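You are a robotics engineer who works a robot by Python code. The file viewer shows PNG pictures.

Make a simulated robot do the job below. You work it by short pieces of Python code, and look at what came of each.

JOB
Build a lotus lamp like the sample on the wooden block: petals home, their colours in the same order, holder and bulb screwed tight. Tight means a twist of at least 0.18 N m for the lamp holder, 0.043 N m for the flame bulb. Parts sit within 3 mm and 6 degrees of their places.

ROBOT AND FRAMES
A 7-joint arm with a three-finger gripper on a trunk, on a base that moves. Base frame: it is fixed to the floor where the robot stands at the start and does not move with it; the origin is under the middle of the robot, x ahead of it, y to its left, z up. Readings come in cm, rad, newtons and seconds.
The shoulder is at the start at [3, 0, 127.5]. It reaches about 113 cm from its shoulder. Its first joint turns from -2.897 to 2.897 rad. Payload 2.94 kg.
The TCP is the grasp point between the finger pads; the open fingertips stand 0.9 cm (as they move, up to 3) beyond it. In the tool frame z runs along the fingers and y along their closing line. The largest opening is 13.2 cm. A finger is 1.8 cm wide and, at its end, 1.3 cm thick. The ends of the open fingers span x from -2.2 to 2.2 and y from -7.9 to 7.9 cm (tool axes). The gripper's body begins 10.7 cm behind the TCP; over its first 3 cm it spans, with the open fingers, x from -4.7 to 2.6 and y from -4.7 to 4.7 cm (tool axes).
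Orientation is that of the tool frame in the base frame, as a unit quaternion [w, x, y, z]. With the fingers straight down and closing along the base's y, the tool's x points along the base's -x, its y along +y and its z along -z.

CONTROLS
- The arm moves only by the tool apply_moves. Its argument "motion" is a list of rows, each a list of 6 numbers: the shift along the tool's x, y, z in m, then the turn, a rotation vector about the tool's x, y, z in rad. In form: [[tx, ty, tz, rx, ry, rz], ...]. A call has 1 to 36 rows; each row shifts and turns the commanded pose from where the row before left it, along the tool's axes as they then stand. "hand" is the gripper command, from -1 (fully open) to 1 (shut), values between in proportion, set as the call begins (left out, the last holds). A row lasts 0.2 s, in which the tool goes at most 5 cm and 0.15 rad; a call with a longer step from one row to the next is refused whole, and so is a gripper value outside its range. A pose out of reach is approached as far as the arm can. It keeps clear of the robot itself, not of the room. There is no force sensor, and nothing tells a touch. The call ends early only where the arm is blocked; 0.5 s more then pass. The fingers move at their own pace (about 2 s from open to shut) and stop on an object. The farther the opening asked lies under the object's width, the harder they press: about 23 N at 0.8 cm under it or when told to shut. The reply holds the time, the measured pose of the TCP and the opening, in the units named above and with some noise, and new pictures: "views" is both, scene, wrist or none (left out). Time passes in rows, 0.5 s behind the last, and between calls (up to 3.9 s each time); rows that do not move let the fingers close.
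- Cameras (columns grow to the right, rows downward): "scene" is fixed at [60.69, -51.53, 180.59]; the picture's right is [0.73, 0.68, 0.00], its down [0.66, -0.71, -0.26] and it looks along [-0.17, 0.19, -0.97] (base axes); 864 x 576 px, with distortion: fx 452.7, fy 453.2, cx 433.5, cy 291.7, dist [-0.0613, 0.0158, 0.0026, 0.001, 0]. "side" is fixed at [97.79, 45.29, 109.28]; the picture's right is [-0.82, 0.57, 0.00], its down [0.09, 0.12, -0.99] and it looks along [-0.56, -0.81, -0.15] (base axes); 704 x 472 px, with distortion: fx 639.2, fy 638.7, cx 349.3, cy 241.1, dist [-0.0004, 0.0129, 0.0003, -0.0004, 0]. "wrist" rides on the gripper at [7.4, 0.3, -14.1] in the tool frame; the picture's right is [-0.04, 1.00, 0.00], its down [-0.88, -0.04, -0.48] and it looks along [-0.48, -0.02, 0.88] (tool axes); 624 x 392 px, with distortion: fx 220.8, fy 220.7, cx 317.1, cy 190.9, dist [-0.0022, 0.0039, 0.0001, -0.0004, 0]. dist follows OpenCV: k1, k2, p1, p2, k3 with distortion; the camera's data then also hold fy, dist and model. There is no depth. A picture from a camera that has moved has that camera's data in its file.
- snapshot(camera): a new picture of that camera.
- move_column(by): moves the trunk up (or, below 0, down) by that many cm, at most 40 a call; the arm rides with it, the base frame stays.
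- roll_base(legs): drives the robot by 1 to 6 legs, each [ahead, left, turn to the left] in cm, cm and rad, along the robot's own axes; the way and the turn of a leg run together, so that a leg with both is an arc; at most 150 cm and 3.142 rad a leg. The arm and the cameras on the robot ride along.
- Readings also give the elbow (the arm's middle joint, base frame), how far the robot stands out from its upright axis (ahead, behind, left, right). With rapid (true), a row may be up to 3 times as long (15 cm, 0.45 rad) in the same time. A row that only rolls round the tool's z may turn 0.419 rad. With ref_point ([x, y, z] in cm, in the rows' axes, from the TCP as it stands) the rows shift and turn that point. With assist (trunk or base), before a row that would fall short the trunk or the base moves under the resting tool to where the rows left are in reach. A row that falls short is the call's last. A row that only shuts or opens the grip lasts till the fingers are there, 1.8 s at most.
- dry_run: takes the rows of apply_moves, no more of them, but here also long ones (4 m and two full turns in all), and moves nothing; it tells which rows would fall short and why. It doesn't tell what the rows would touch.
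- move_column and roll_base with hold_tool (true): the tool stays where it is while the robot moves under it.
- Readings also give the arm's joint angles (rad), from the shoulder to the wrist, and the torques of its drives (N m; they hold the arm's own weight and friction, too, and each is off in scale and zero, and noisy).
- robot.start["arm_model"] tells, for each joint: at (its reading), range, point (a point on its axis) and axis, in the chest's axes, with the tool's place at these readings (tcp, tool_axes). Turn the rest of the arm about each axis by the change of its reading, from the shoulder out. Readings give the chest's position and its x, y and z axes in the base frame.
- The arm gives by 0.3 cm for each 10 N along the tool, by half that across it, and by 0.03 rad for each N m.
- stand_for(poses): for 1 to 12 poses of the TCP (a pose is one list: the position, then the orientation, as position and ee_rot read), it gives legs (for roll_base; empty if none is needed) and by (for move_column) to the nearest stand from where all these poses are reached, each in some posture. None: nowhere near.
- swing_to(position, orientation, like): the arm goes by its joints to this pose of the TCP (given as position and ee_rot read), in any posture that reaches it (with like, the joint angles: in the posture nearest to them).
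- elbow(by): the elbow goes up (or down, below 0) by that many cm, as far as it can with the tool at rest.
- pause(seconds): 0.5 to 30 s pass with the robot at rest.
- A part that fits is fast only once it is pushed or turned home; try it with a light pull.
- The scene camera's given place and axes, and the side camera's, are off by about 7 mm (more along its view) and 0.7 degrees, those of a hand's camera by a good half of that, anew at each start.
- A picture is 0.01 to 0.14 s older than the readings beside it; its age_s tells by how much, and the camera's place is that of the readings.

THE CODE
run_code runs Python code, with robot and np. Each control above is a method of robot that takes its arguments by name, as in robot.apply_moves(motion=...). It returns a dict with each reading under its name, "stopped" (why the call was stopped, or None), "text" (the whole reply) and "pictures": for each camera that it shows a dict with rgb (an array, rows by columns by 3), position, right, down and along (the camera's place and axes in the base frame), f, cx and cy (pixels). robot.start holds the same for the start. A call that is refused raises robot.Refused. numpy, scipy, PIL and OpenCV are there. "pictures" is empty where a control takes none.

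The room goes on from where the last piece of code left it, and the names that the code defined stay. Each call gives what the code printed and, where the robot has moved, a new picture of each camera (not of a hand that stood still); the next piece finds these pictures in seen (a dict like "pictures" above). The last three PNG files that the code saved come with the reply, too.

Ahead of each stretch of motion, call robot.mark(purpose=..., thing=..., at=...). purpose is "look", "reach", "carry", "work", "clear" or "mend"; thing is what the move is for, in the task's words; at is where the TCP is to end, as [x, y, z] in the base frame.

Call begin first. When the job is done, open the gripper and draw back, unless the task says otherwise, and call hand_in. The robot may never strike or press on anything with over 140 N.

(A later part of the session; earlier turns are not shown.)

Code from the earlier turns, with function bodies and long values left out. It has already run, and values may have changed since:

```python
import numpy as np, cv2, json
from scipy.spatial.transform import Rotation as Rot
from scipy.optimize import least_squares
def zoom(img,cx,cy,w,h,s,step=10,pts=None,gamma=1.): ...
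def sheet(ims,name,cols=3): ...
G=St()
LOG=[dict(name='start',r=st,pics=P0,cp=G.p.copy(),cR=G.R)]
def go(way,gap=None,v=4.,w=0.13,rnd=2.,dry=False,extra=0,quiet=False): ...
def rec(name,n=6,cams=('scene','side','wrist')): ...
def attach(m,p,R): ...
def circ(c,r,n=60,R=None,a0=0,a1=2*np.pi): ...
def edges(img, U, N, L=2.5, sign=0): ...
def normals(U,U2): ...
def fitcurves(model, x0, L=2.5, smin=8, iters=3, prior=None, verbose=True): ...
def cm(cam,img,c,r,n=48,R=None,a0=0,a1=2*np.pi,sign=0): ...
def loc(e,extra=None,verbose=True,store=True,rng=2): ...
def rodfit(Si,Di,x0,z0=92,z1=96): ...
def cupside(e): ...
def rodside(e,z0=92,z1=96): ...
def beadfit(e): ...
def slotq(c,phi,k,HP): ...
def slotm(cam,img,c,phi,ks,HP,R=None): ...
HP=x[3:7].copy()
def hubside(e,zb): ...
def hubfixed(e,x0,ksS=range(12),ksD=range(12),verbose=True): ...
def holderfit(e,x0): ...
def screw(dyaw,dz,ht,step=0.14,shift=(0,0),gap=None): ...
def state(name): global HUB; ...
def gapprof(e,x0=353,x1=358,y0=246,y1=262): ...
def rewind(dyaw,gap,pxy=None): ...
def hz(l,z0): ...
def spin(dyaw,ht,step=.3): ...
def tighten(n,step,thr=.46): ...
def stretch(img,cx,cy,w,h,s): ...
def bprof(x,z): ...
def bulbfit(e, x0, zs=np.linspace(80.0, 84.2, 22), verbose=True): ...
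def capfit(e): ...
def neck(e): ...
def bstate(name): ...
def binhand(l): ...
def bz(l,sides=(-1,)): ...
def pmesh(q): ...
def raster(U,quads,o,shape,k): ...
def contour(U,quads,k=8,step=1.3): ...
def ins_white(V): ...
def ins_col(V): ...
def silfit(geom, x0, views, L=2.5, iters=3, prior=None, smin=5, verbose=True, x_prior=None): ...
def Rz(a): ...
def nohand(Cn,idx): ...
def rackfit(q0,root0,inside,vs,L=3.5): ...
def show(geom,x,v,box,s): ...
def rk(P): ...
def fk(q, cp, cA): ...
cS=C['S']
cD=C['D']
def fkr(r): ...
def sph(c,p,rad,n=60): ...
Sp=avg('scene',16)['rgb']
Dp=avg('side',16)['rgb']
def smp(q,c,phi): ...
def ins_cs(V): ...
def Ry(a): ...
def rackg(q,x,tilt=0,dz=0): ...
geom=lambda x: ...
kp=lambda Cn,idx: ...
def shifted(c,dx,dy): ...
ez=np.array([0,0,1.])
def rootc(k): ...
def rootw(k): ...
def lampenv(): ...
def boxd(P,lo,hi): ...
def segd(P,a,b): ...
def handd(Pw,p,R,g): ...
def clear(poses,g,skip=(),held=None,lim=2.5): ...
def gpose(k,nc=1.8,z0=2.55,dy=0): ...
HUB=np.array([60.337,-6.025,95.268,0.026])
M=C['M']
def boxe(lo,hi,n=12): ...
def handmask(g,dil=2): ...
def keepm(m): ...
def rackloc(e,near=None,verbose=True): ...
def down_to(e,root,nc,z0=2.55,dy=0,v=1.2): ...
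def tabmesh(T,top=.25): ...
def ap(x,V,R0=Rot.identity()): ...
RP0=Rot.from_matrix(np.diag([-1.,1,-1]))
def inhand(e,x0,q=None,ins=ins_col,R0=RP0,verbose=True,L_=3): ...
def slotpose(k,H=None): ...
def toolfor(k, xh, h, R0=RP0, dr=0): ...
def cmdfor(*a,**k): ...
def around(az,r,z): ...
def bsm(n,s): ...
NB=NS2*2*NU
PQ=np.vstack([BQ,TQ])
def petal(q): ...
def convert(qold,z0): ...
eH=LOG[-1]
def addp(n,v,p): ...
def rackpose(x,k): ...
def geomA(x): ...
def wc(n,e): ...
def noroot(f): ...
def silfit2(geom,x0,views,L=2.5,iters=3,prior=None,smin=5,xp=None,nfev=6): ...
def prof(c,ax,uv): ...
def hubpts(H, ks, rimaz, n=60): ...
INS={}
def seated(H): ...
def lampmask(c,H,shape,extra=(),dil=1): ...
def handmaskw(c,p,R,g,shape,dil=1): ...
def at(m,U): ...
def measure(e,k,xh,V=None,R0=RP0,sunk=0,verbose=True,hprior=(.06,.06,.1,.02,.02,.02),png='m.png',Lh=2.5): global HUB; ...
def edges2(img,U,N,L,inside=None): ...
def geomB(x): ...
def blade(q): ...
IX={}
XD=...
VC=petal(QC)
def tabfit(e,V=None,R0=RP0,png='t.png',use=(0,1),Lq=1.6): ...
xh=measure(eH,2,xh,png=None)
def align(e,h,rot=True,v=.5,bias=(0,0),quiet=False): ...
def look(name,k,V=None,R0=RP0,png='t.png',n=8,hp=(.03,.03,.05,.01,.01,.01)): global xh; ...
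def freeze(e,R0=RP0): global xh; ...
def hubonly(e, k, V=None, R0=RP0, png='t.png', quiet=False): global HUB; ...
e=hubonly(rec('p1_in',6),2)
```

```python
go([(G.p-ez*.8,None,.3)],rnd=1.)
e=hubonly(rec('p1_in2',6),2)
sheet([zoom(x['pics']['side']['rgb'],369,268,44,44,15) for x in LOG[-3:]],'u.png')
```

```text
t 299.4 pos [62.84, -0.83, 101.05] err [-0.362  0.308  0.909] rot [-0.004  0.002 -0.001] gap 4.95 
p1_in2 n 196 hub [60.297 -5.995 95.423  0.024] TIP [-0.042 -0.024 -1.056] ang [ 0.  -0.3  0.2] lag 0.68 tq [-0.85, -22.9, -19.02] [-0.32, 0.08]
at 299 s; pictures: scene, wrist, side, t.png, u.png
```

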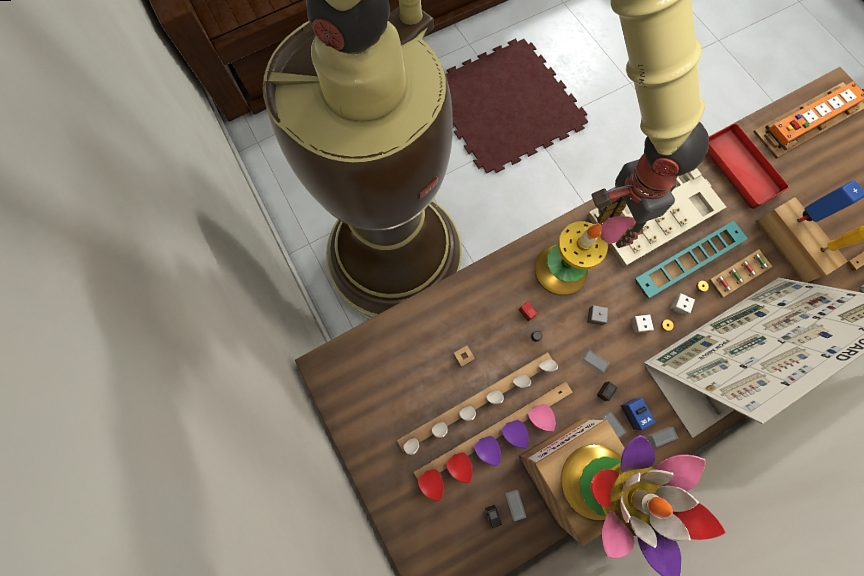

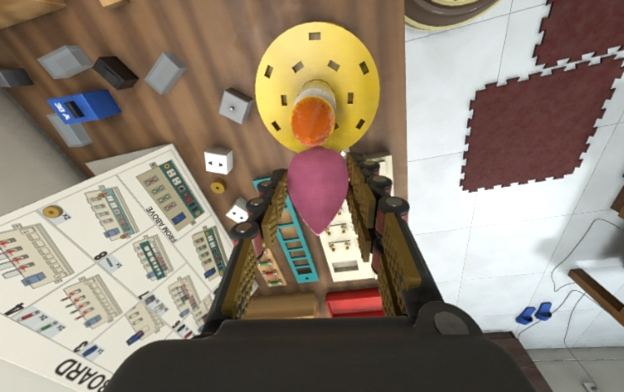

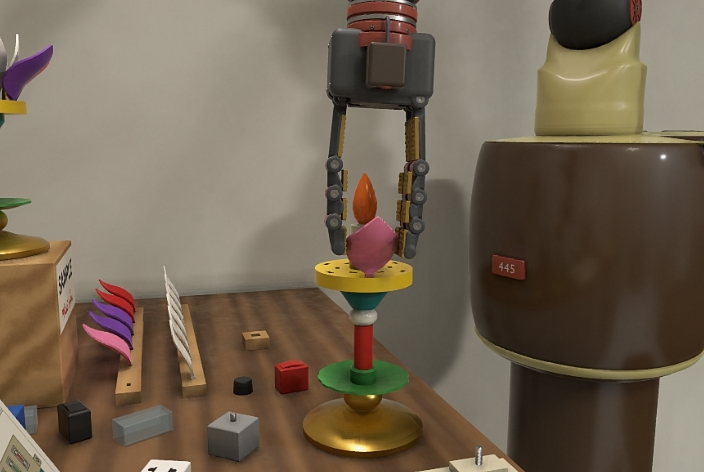

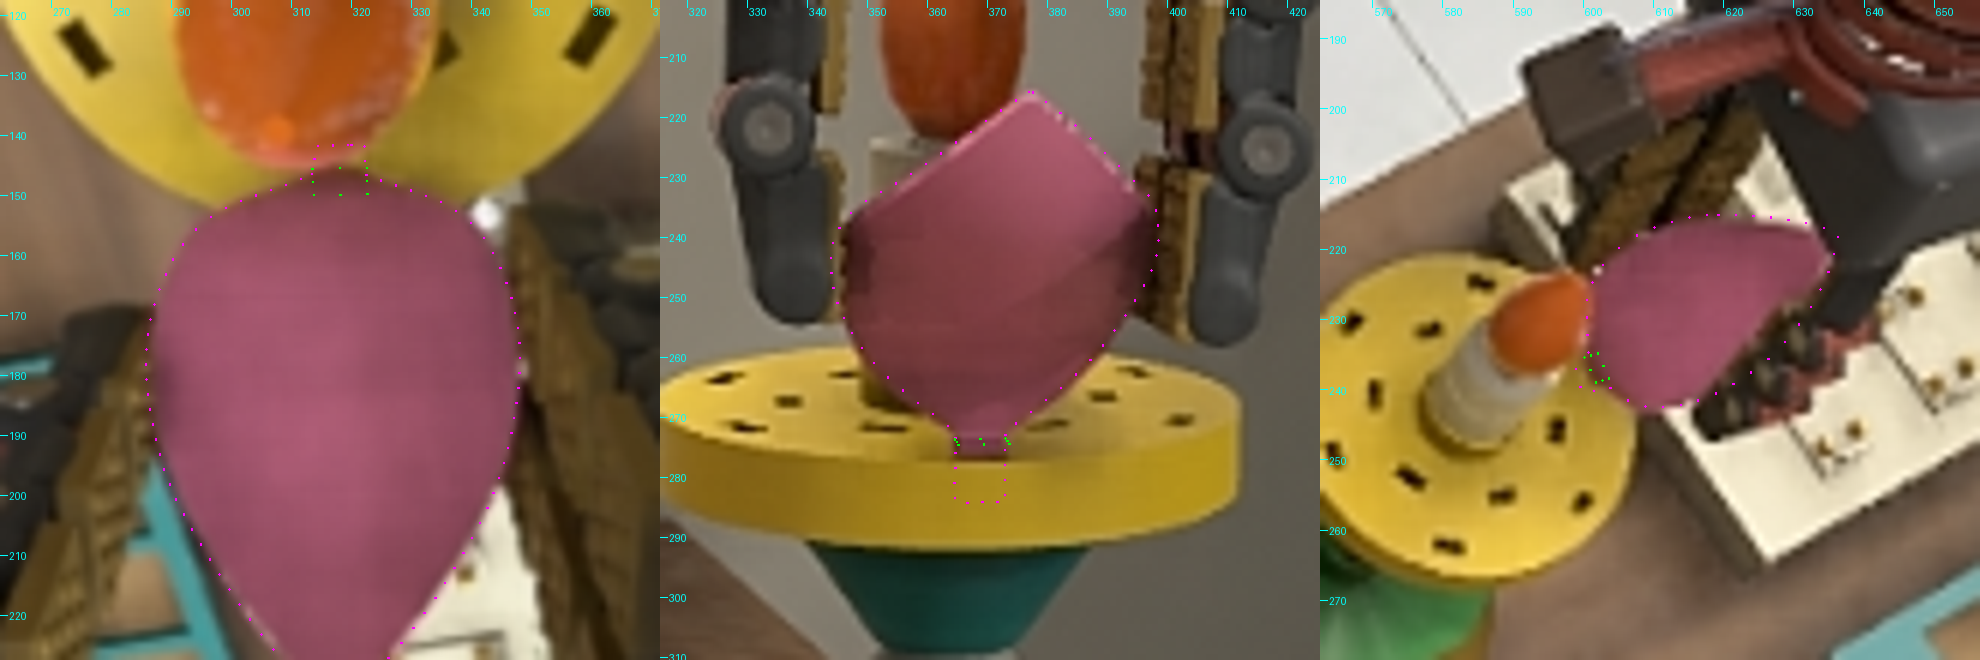

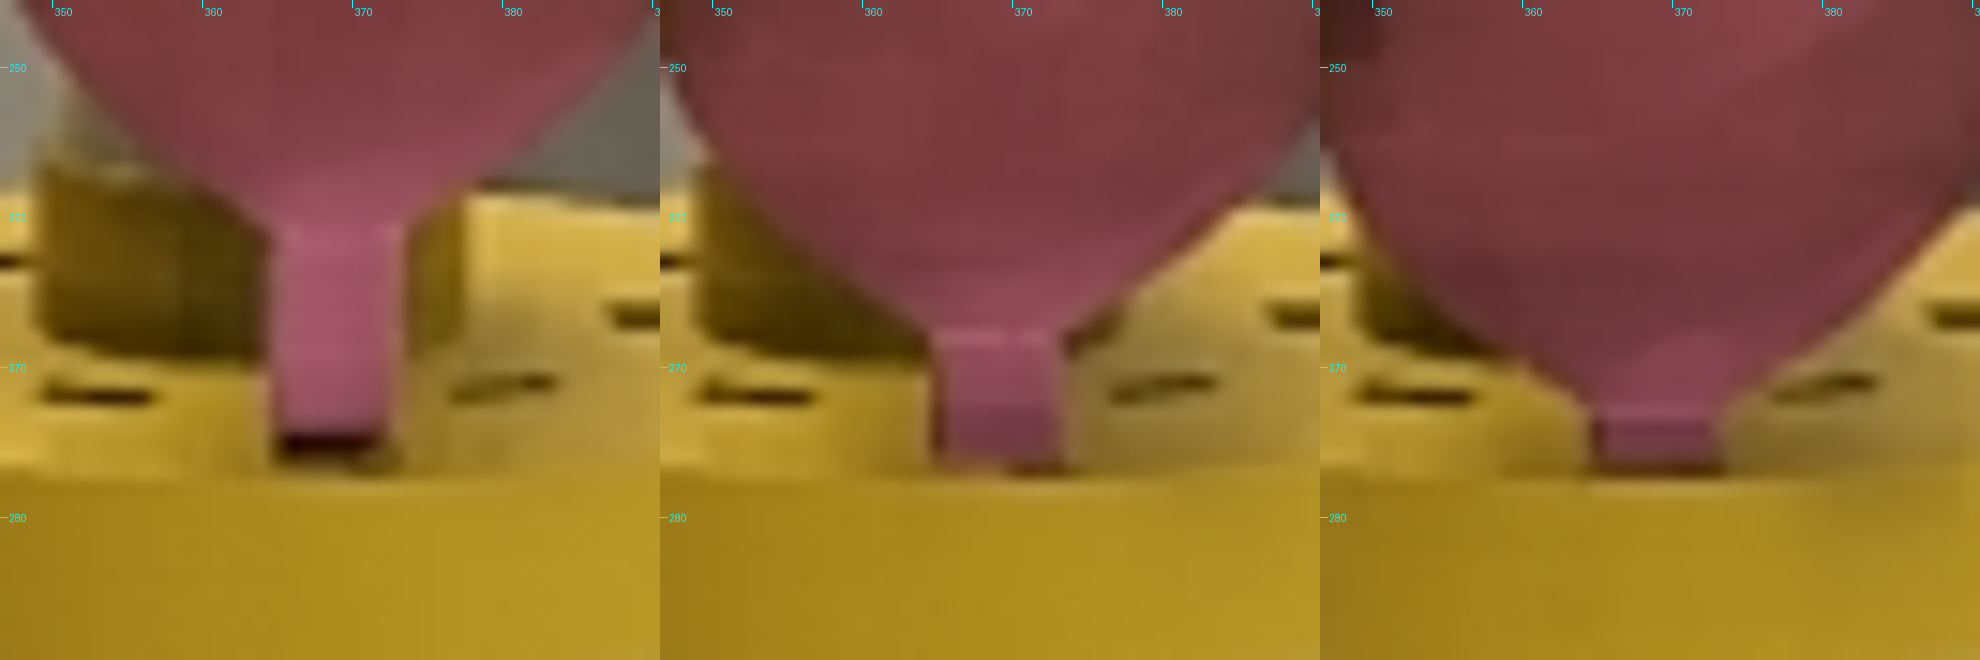

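```python
go([(G.p-ez*.4,None,.2)],rnd=1.)
e=hubonly(rec('p1_in3',6),2)
sheet([zoom(x['pics']['side']['rgb'],369,268,44,44,15) for x in LOG[-2:]]+[zoom(Dp,14,95,38,38,17)],'u.png')
```

```text
t 300.6 pos [63.0, -0.86, 100.89] err [-0.202  0.278  1.149] rot [-0.003 -0.005 -0.001] gap 4.95 
p1_in3 n 198 hub [60.276 -6.004 95.381  0.023] TIP [ 0.184 -0.052 -1.163] ang [ 0.1 -0.5  0.3] lag 0.98 tq [1.81, -19.03, -13.92] [-0.79, 0.64]
at 301 s; pictures: scene, wrist, side, t.png, u.png
```

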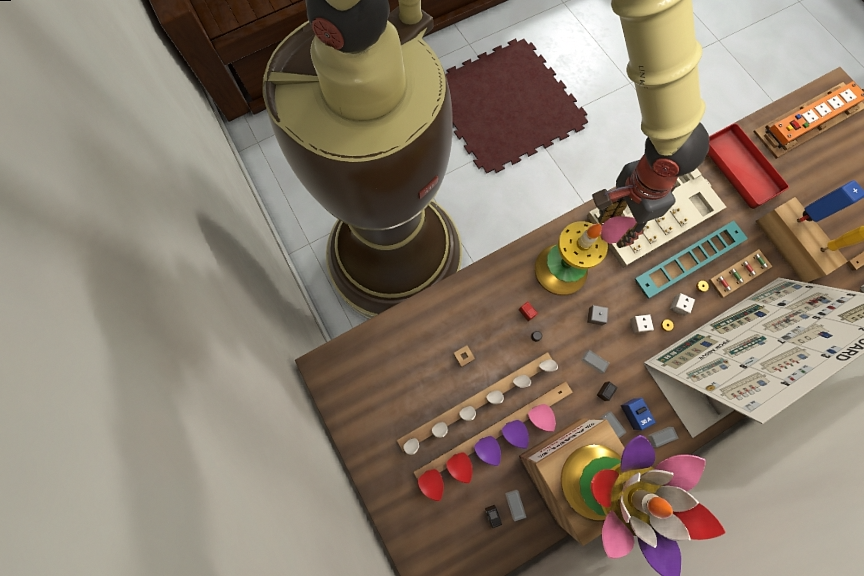

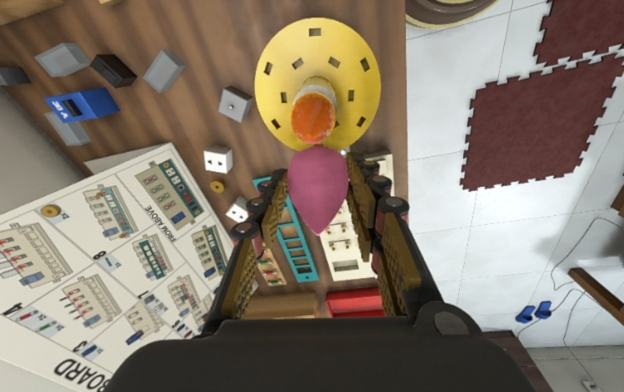

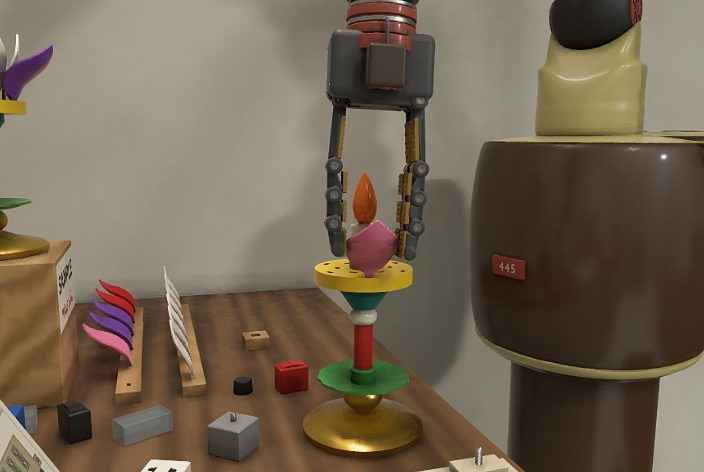

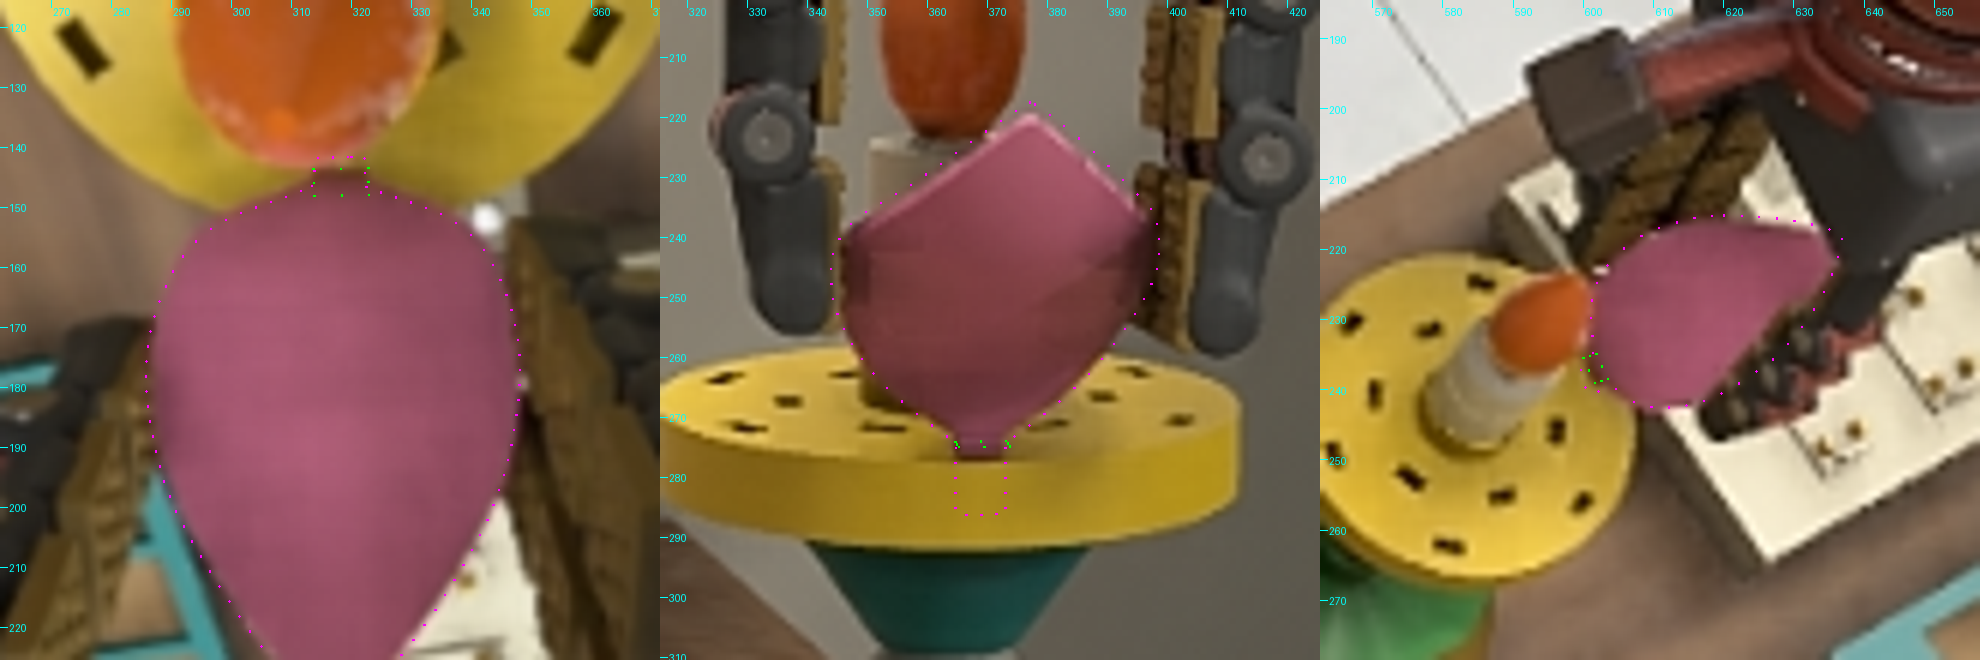

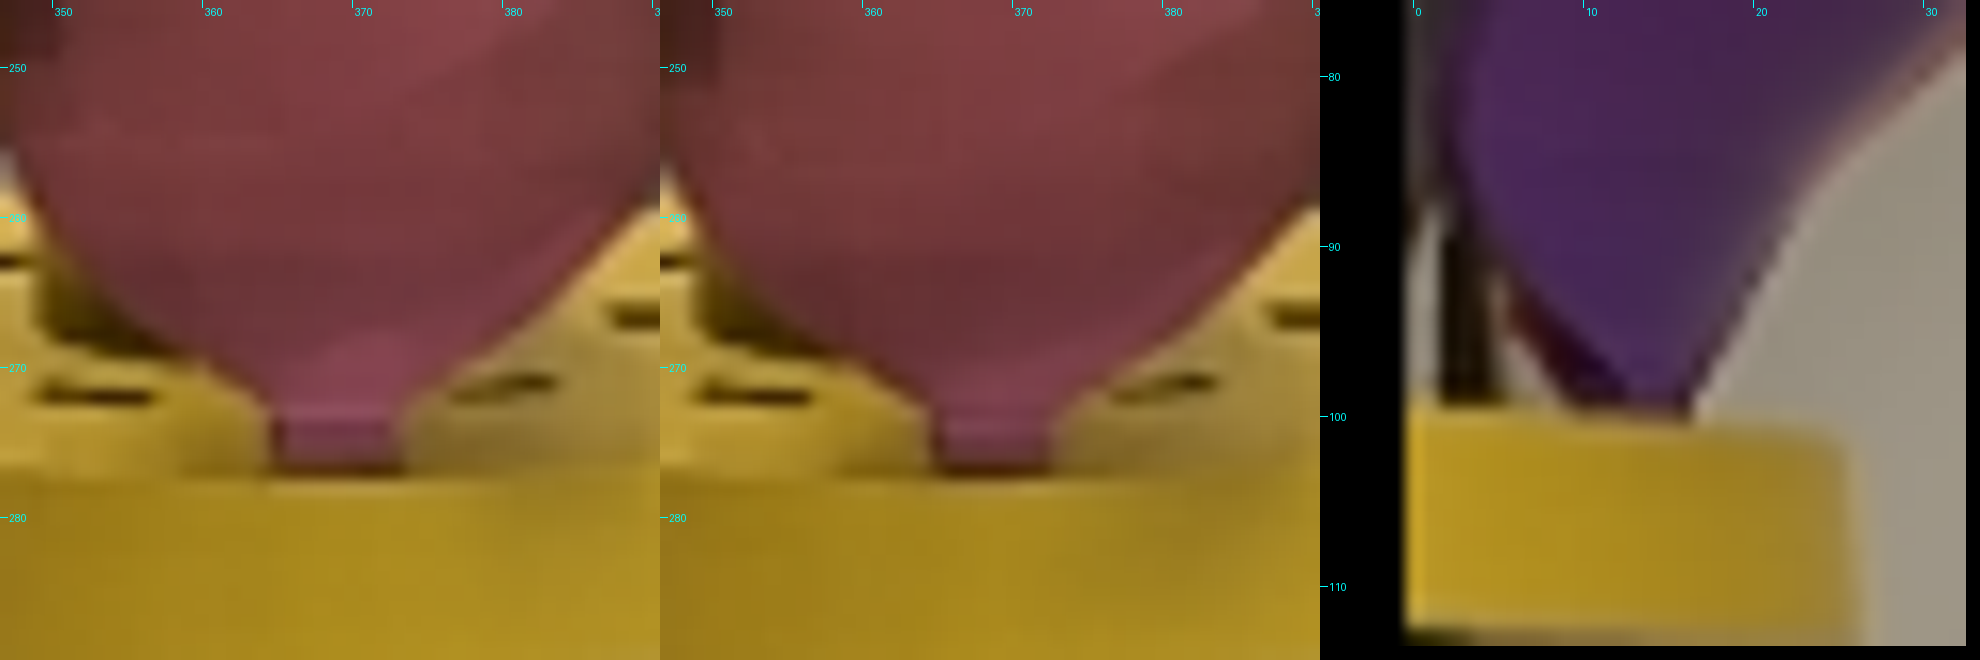

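```python
cs_=shifted(cD,*XD[IX['sd']]); s_=XD[IX['sc']]
Vs=(VC+[4.18,0,0])@Rz(s_[3]+2*np.pi/3).as_matrix().T+s_[:3]
az=np.arctan2(*(cD.C-s_[:3])[1::-1])
zt=fitcurves(lambda x:[cm(cs_,Dp,np.r_[s_[:2],x[0]],4.99,30,a0=az+1.0,a1=az+1.45)],[s_[2]-.1],L=2.5,smin=3)
zb=fitcurves(lambda x:[cm(cs_,Dp,np.r_[s_[:2],x[0]],4.99,30,a0=az+.6,a1=az+1.4)],[s_[2]-1.55],L=2.5,smin=3)
print('root plane',s_[2],'hub top',zt,'bottom',zb)
a=zoom(Dp,18,95,44,44,15,pts=[contour(cs_.proj(Vs),PQ,step=1)[0],(cs_.proj(circ(np.r_[s_[:2],zt],4.99,200)),(0,255,0)),(cs_.proj(circ(np.r_[s_[:2],zb],4.99,200)),(0,255,255))])
ims=[a]
for nm in('p1_in2','p1_in3'):
    e=[x for x in LOG if x['name']==nm][0]; Di=e['pics']['side']['rgb']; H=hubfixed(e,np.r_[60.34,-6.01,95.27,.025],verbose=False); ps,Rs=slotpose(2,H)
    gf=lambda x:[(ps+Rs.apply(ap(x,VC)),PQ)]
    x=silfit2(gf,np.array([0,0,.22,0,.03,0]),[(cD,Di,0,None,lambda Cn,idx:(idx<NB)&((Cn[:,1]<236)|(Cn[:,1]>258))),(cS,e['pics']['scene']['rgb'],0,ins_col,lambda Cn,idx:(idx<NB)&(Cn[:,0]<618))],L=2.5,iters=4,prior=np.array([.03,.05,.2,.02,.05,.02]))
    print(nm,H,'root',x[:3],'ang',np.degrees(x[3:]).round(1)); ims.append(zoom(Di,369,250,66,66,10,pts=[contour(cD.proj(gf(x)[0][0]),PQ,step=1.5)[0]]))
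sheet(ims,'u.png')
```

```text
fit [111.754] n 30 med px 0.12926567277122714
fit [110.218] n 30 med px 0.48693110582864174
root plane 112.00452606769836 hub top [111.754] bottom [110.218]
p1_in2 [60.337 -6.031 95.268  0.025] root [0.037 0.032 0.251] ang [1.  0.1 1.2]
p1_in3 [60.336 -6.032 95.266  0.023] root [0.05  0.025 0.232] ang [1.1 3.1 0.6]
at 301 s; pictures: u.png
```

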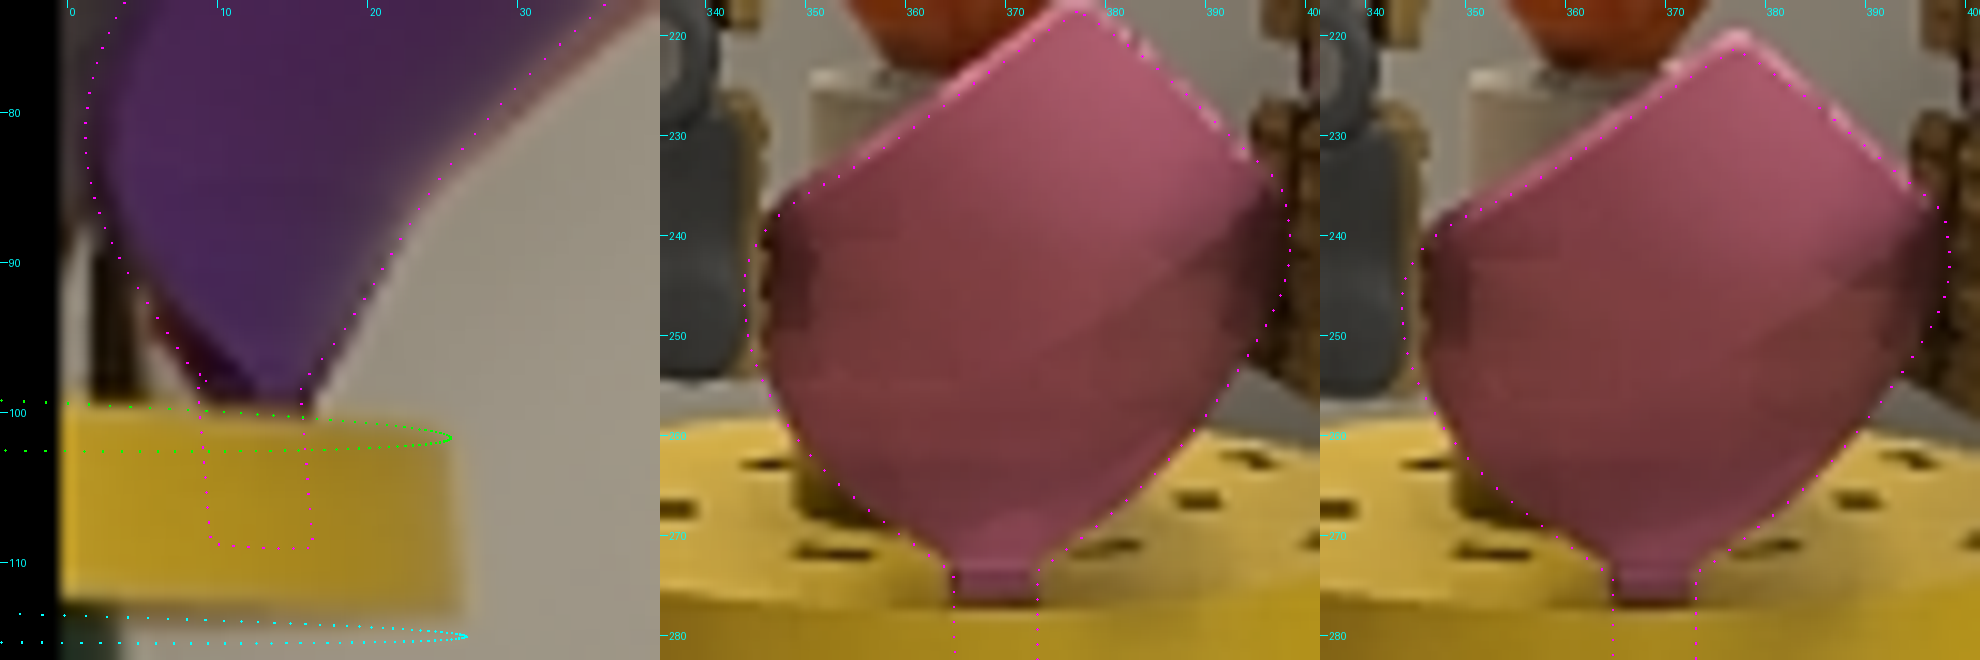

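```python
e=LOG[-2]; Wi=e['pics']['wrist']['rgb']
a=zoom(Wi,318,75,130,110,9,gamma=.7)
eg=[x for x in LOG if x['name']=='yellow_hover'][0]; eg2=[x for x in LOG if x['name']=='yellow_grip'][0]
b=zoom(eg['pics']['wrist']['rgb'],317,190,160,160,5,gamma=.7)
sheet([a,b],'u.png')
zoom(Sp,628,495,60,70,14,gamma=.6).save('v.png')
```

```text
at 301 s; pictures: v.png
```

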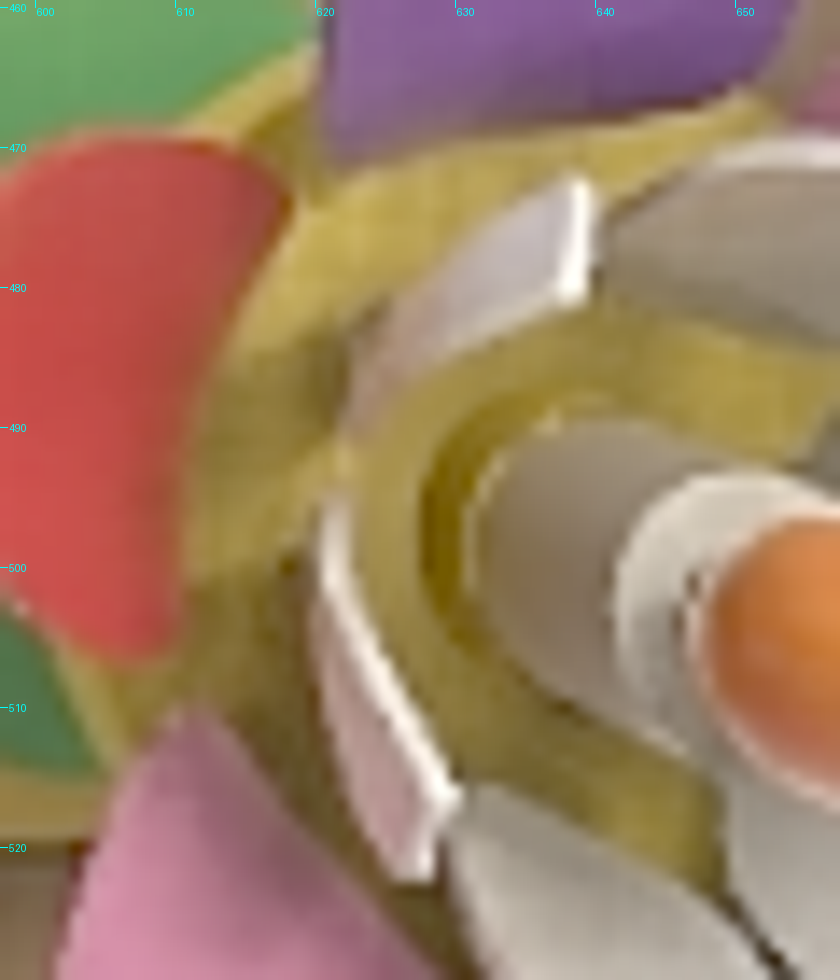

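View /workdir/runs/start0/u.png

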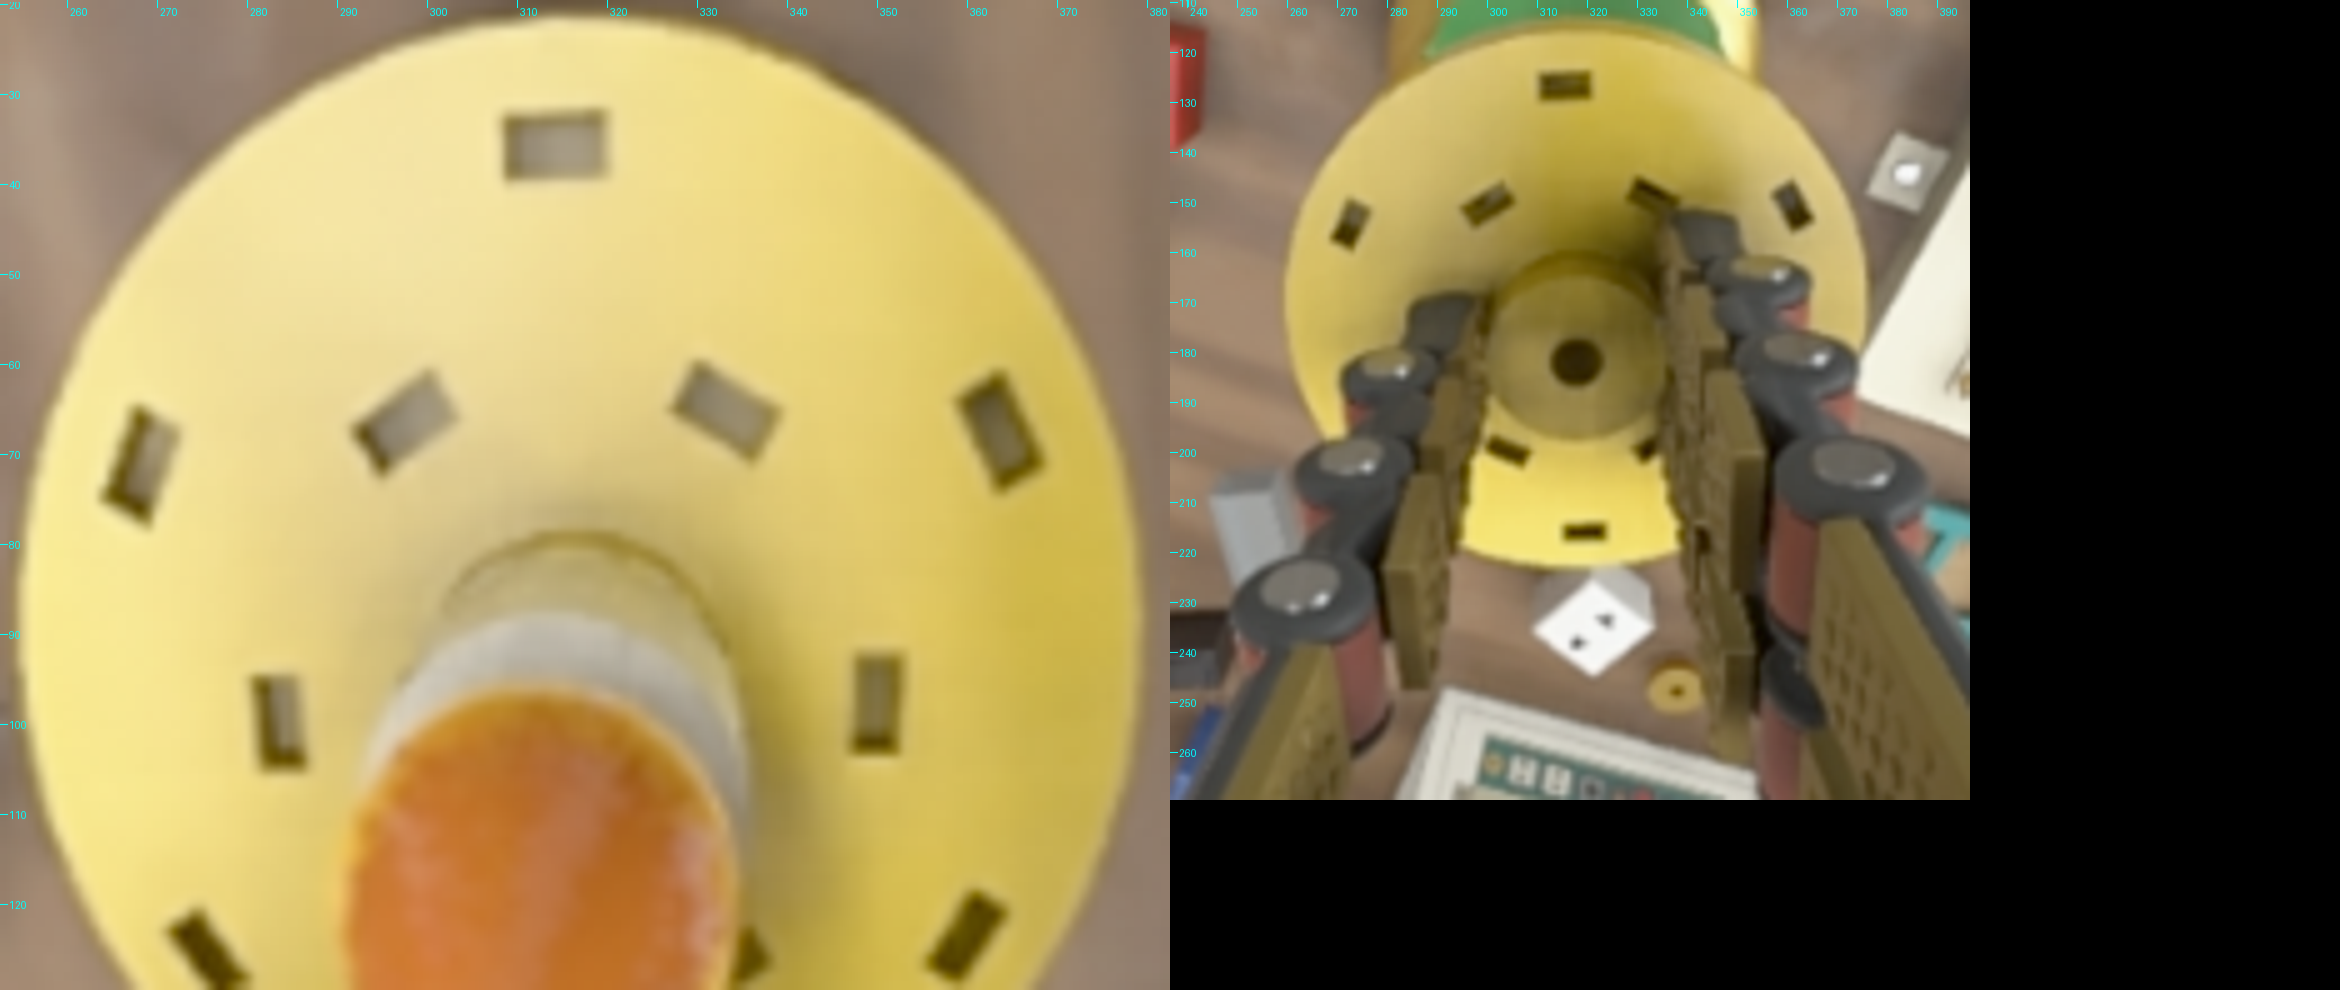

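```python
def petalfit(e,k,V=None,x0=(0,0,.22,0,.0,0),ins=ins_col,verbose=True):
    # the petal against the hub, from the fixed cameras only
    V=VC if V is None else V; H=hubfixed(e,np.r_[60.34,-6.02,95.27,.025] if not hasattr(petalfit,'H') else petalfit.H,verbose=False); ps,Rs=slotpose(k,H); p,R=e['T']; g=e['r']['finger_gap']
    gf=lambda x:[(ps+Rs.apply(ap(x,V)),PQ)]; vs=[]
    for c,n in((cD,'side'),(cS,'scene')):
        img=e['pics'][n]['rgb']; m=handmaskw(c,p,R,g,img.shape,0); vs.append((c,img,0,ins,(lambda m:lambda Cn,idx:(idx<NB)&(at(m,Cn)==0))(m)))
    x=silfit2(gf,np.array(x0,float),vs,L=2.5,iters=4,prior=np.array([.03,.05,.3,.02,.05,.02]))
    if verbose: print('  fixed cams: hub',H.round(3),'root',x[:3].round(3),'ang',np.degrees(x[3:]).round(1),[len(r) for r in silfit2.res])
    return x
for x in LOG[-2:]: petalfit(x,2)
go([(G.p+ez*.92,None,.4)],rnd=1.)
e=hubonly(rec('p1_pull',8),2); petalfit(e,2)
sheet([zoom(x['pics']['side']['rgb'],369,275,110,110,6) for x in LOG[-2:]]+[zoom(e['pics']['side']['rgb'],369,268,44,44,15)],'u.png')
```

```text
fixed cams: hub [60.336 -6.031 95.268  0.025] root [0.004 0.007 0.306] ang [-0.4 -0.9  0.2] [71, 26]
  fixed cams: hub [60.336 -6.034 95.266  0.023] root [0.028 0.018 0.293] ang [0.5 2.  0.3] [68, 27]
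t 301.7 pos [62.91, -0.99, 101.11] err [-0.292  0.148  0.449] rot [-0.003 -0.005 -0.001] gap 4.95 
p1_pull n 196 hub [60.31  -6.008 95.382  0.024] TIP [-0.027 -0.035 -0.93 ] ang [ 0.1 -0.5  0.2] lag 0.29 tq [0.5, -25.06, -19.65] [-0.4, 0.43]
  fixed cams: hub [60.334 -6.038 95.267  0.023] root [-0.022 -0.002  0.485] ang [-0.8 -0.2  0.2] [69, 26]
at 302 s; pictures: scene, wrist, side, t.png, u.png
```

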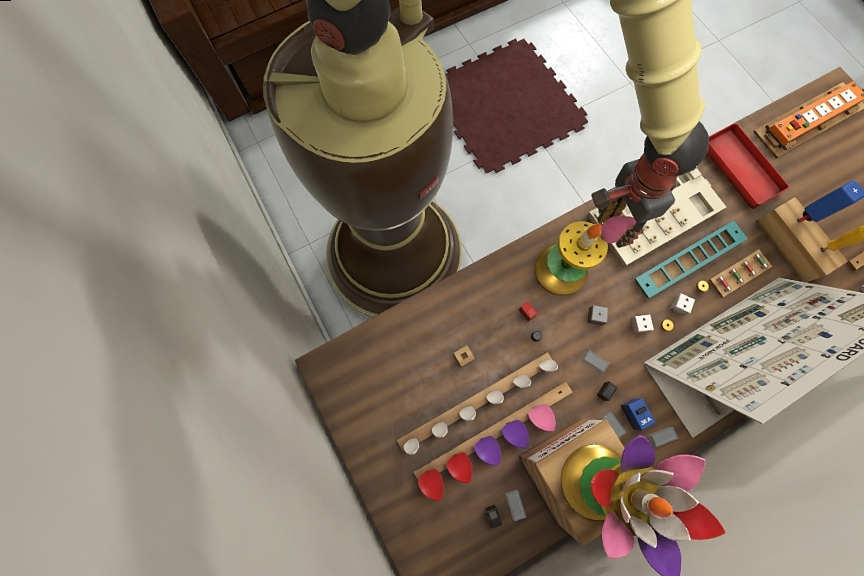

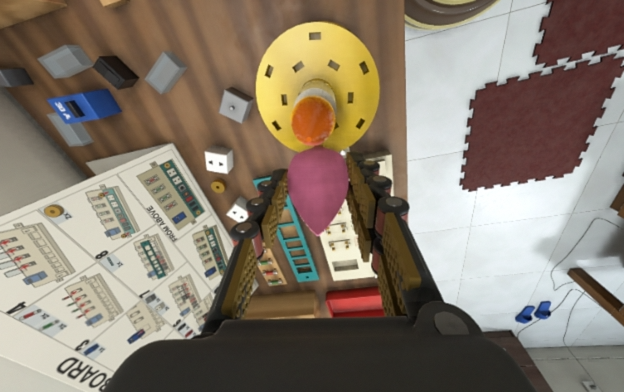

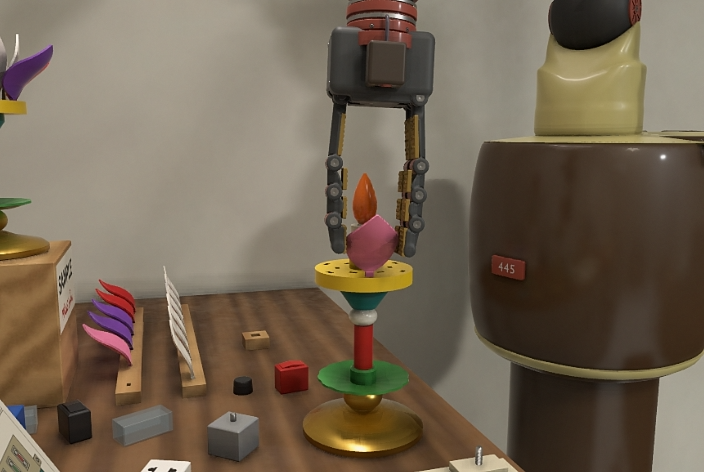

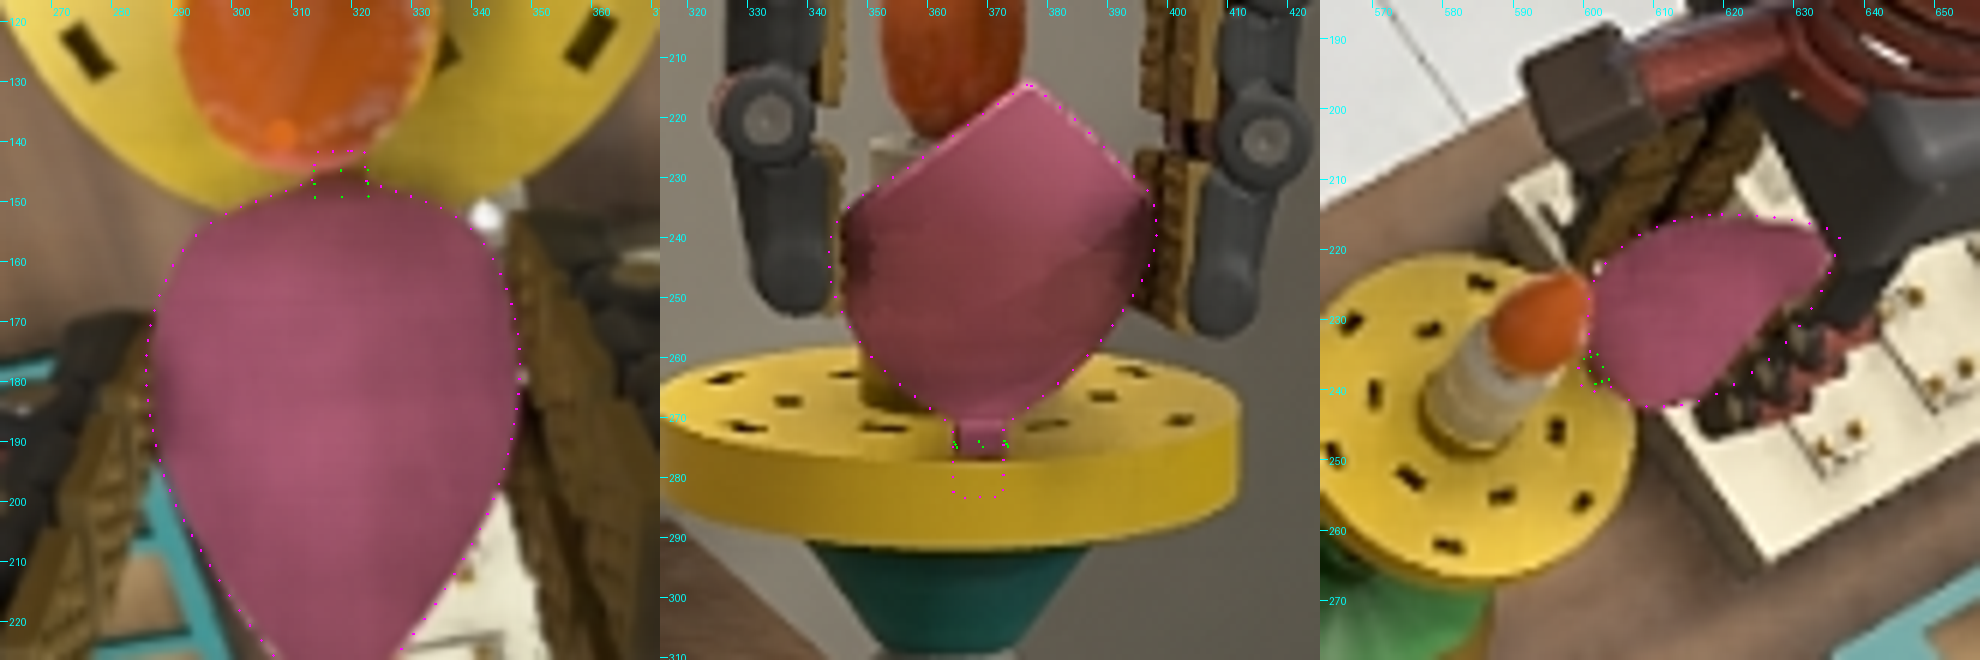

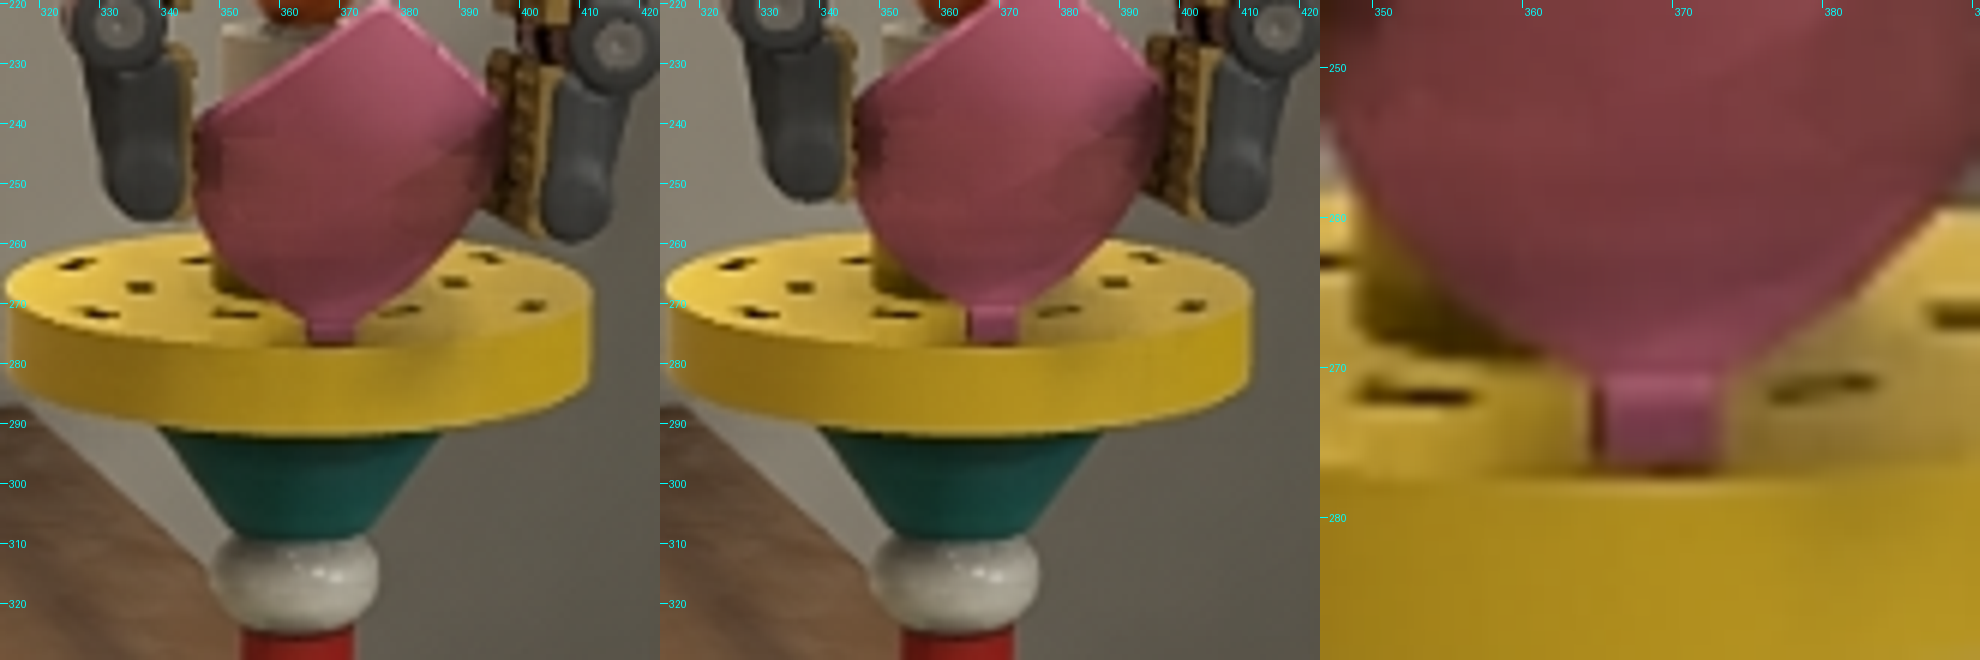

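```python
go([(G.p+ez*1.3,None,.6)],rnd=1.)
e=hubonly(rec('p1_clear',6),2,png=None)
align(e,-.9,rot=False,v=.45) if np.abs(e['tip2'][:2]).max()<.07 else align(e,.12,rot=False)
e=hubonly(rec('p1_re',6),2,png='t.png'); petalfit(e,2)
```

```text
t 302.8 pos [62.91, -0.96, 102.34] err [-0.292  0.178  0.379] rot [-0.003 -0.    -0.001] gap 4.95 
p1_clear n 200 hub [60.32  -6.015 95.394  0.024] TIP [-0.107  0.01   0.377] ang [ 0.1 -0.3  0.2] lag 0.30 tq [-0.61, -24.19, -21.31] [-0.28, 0.16]
t 303.6 pos [63.04, -0.88, 102.28] err [-0.222  0.169  0.576] rot [-0.003 -0.    -0.001] gap 4.95 
p1_re n 200 hub [60.296 -6.017 95.396  0.023] TIP [ 0.015 -0.045  0.228] ang [ 0.2 -0.3  0.2] lag 0.40 tq [-0.99, -25.53, -20.5] [-0.17, 0.0]
  fixed cams: hub [60.334 -6.031 95.268  0.024] root [-0.013  0.099  1.386] ang [-1.6  8.4 -1.5] [21, 31]
at 304 s; pictures: scene, wrist, side, t.png
```

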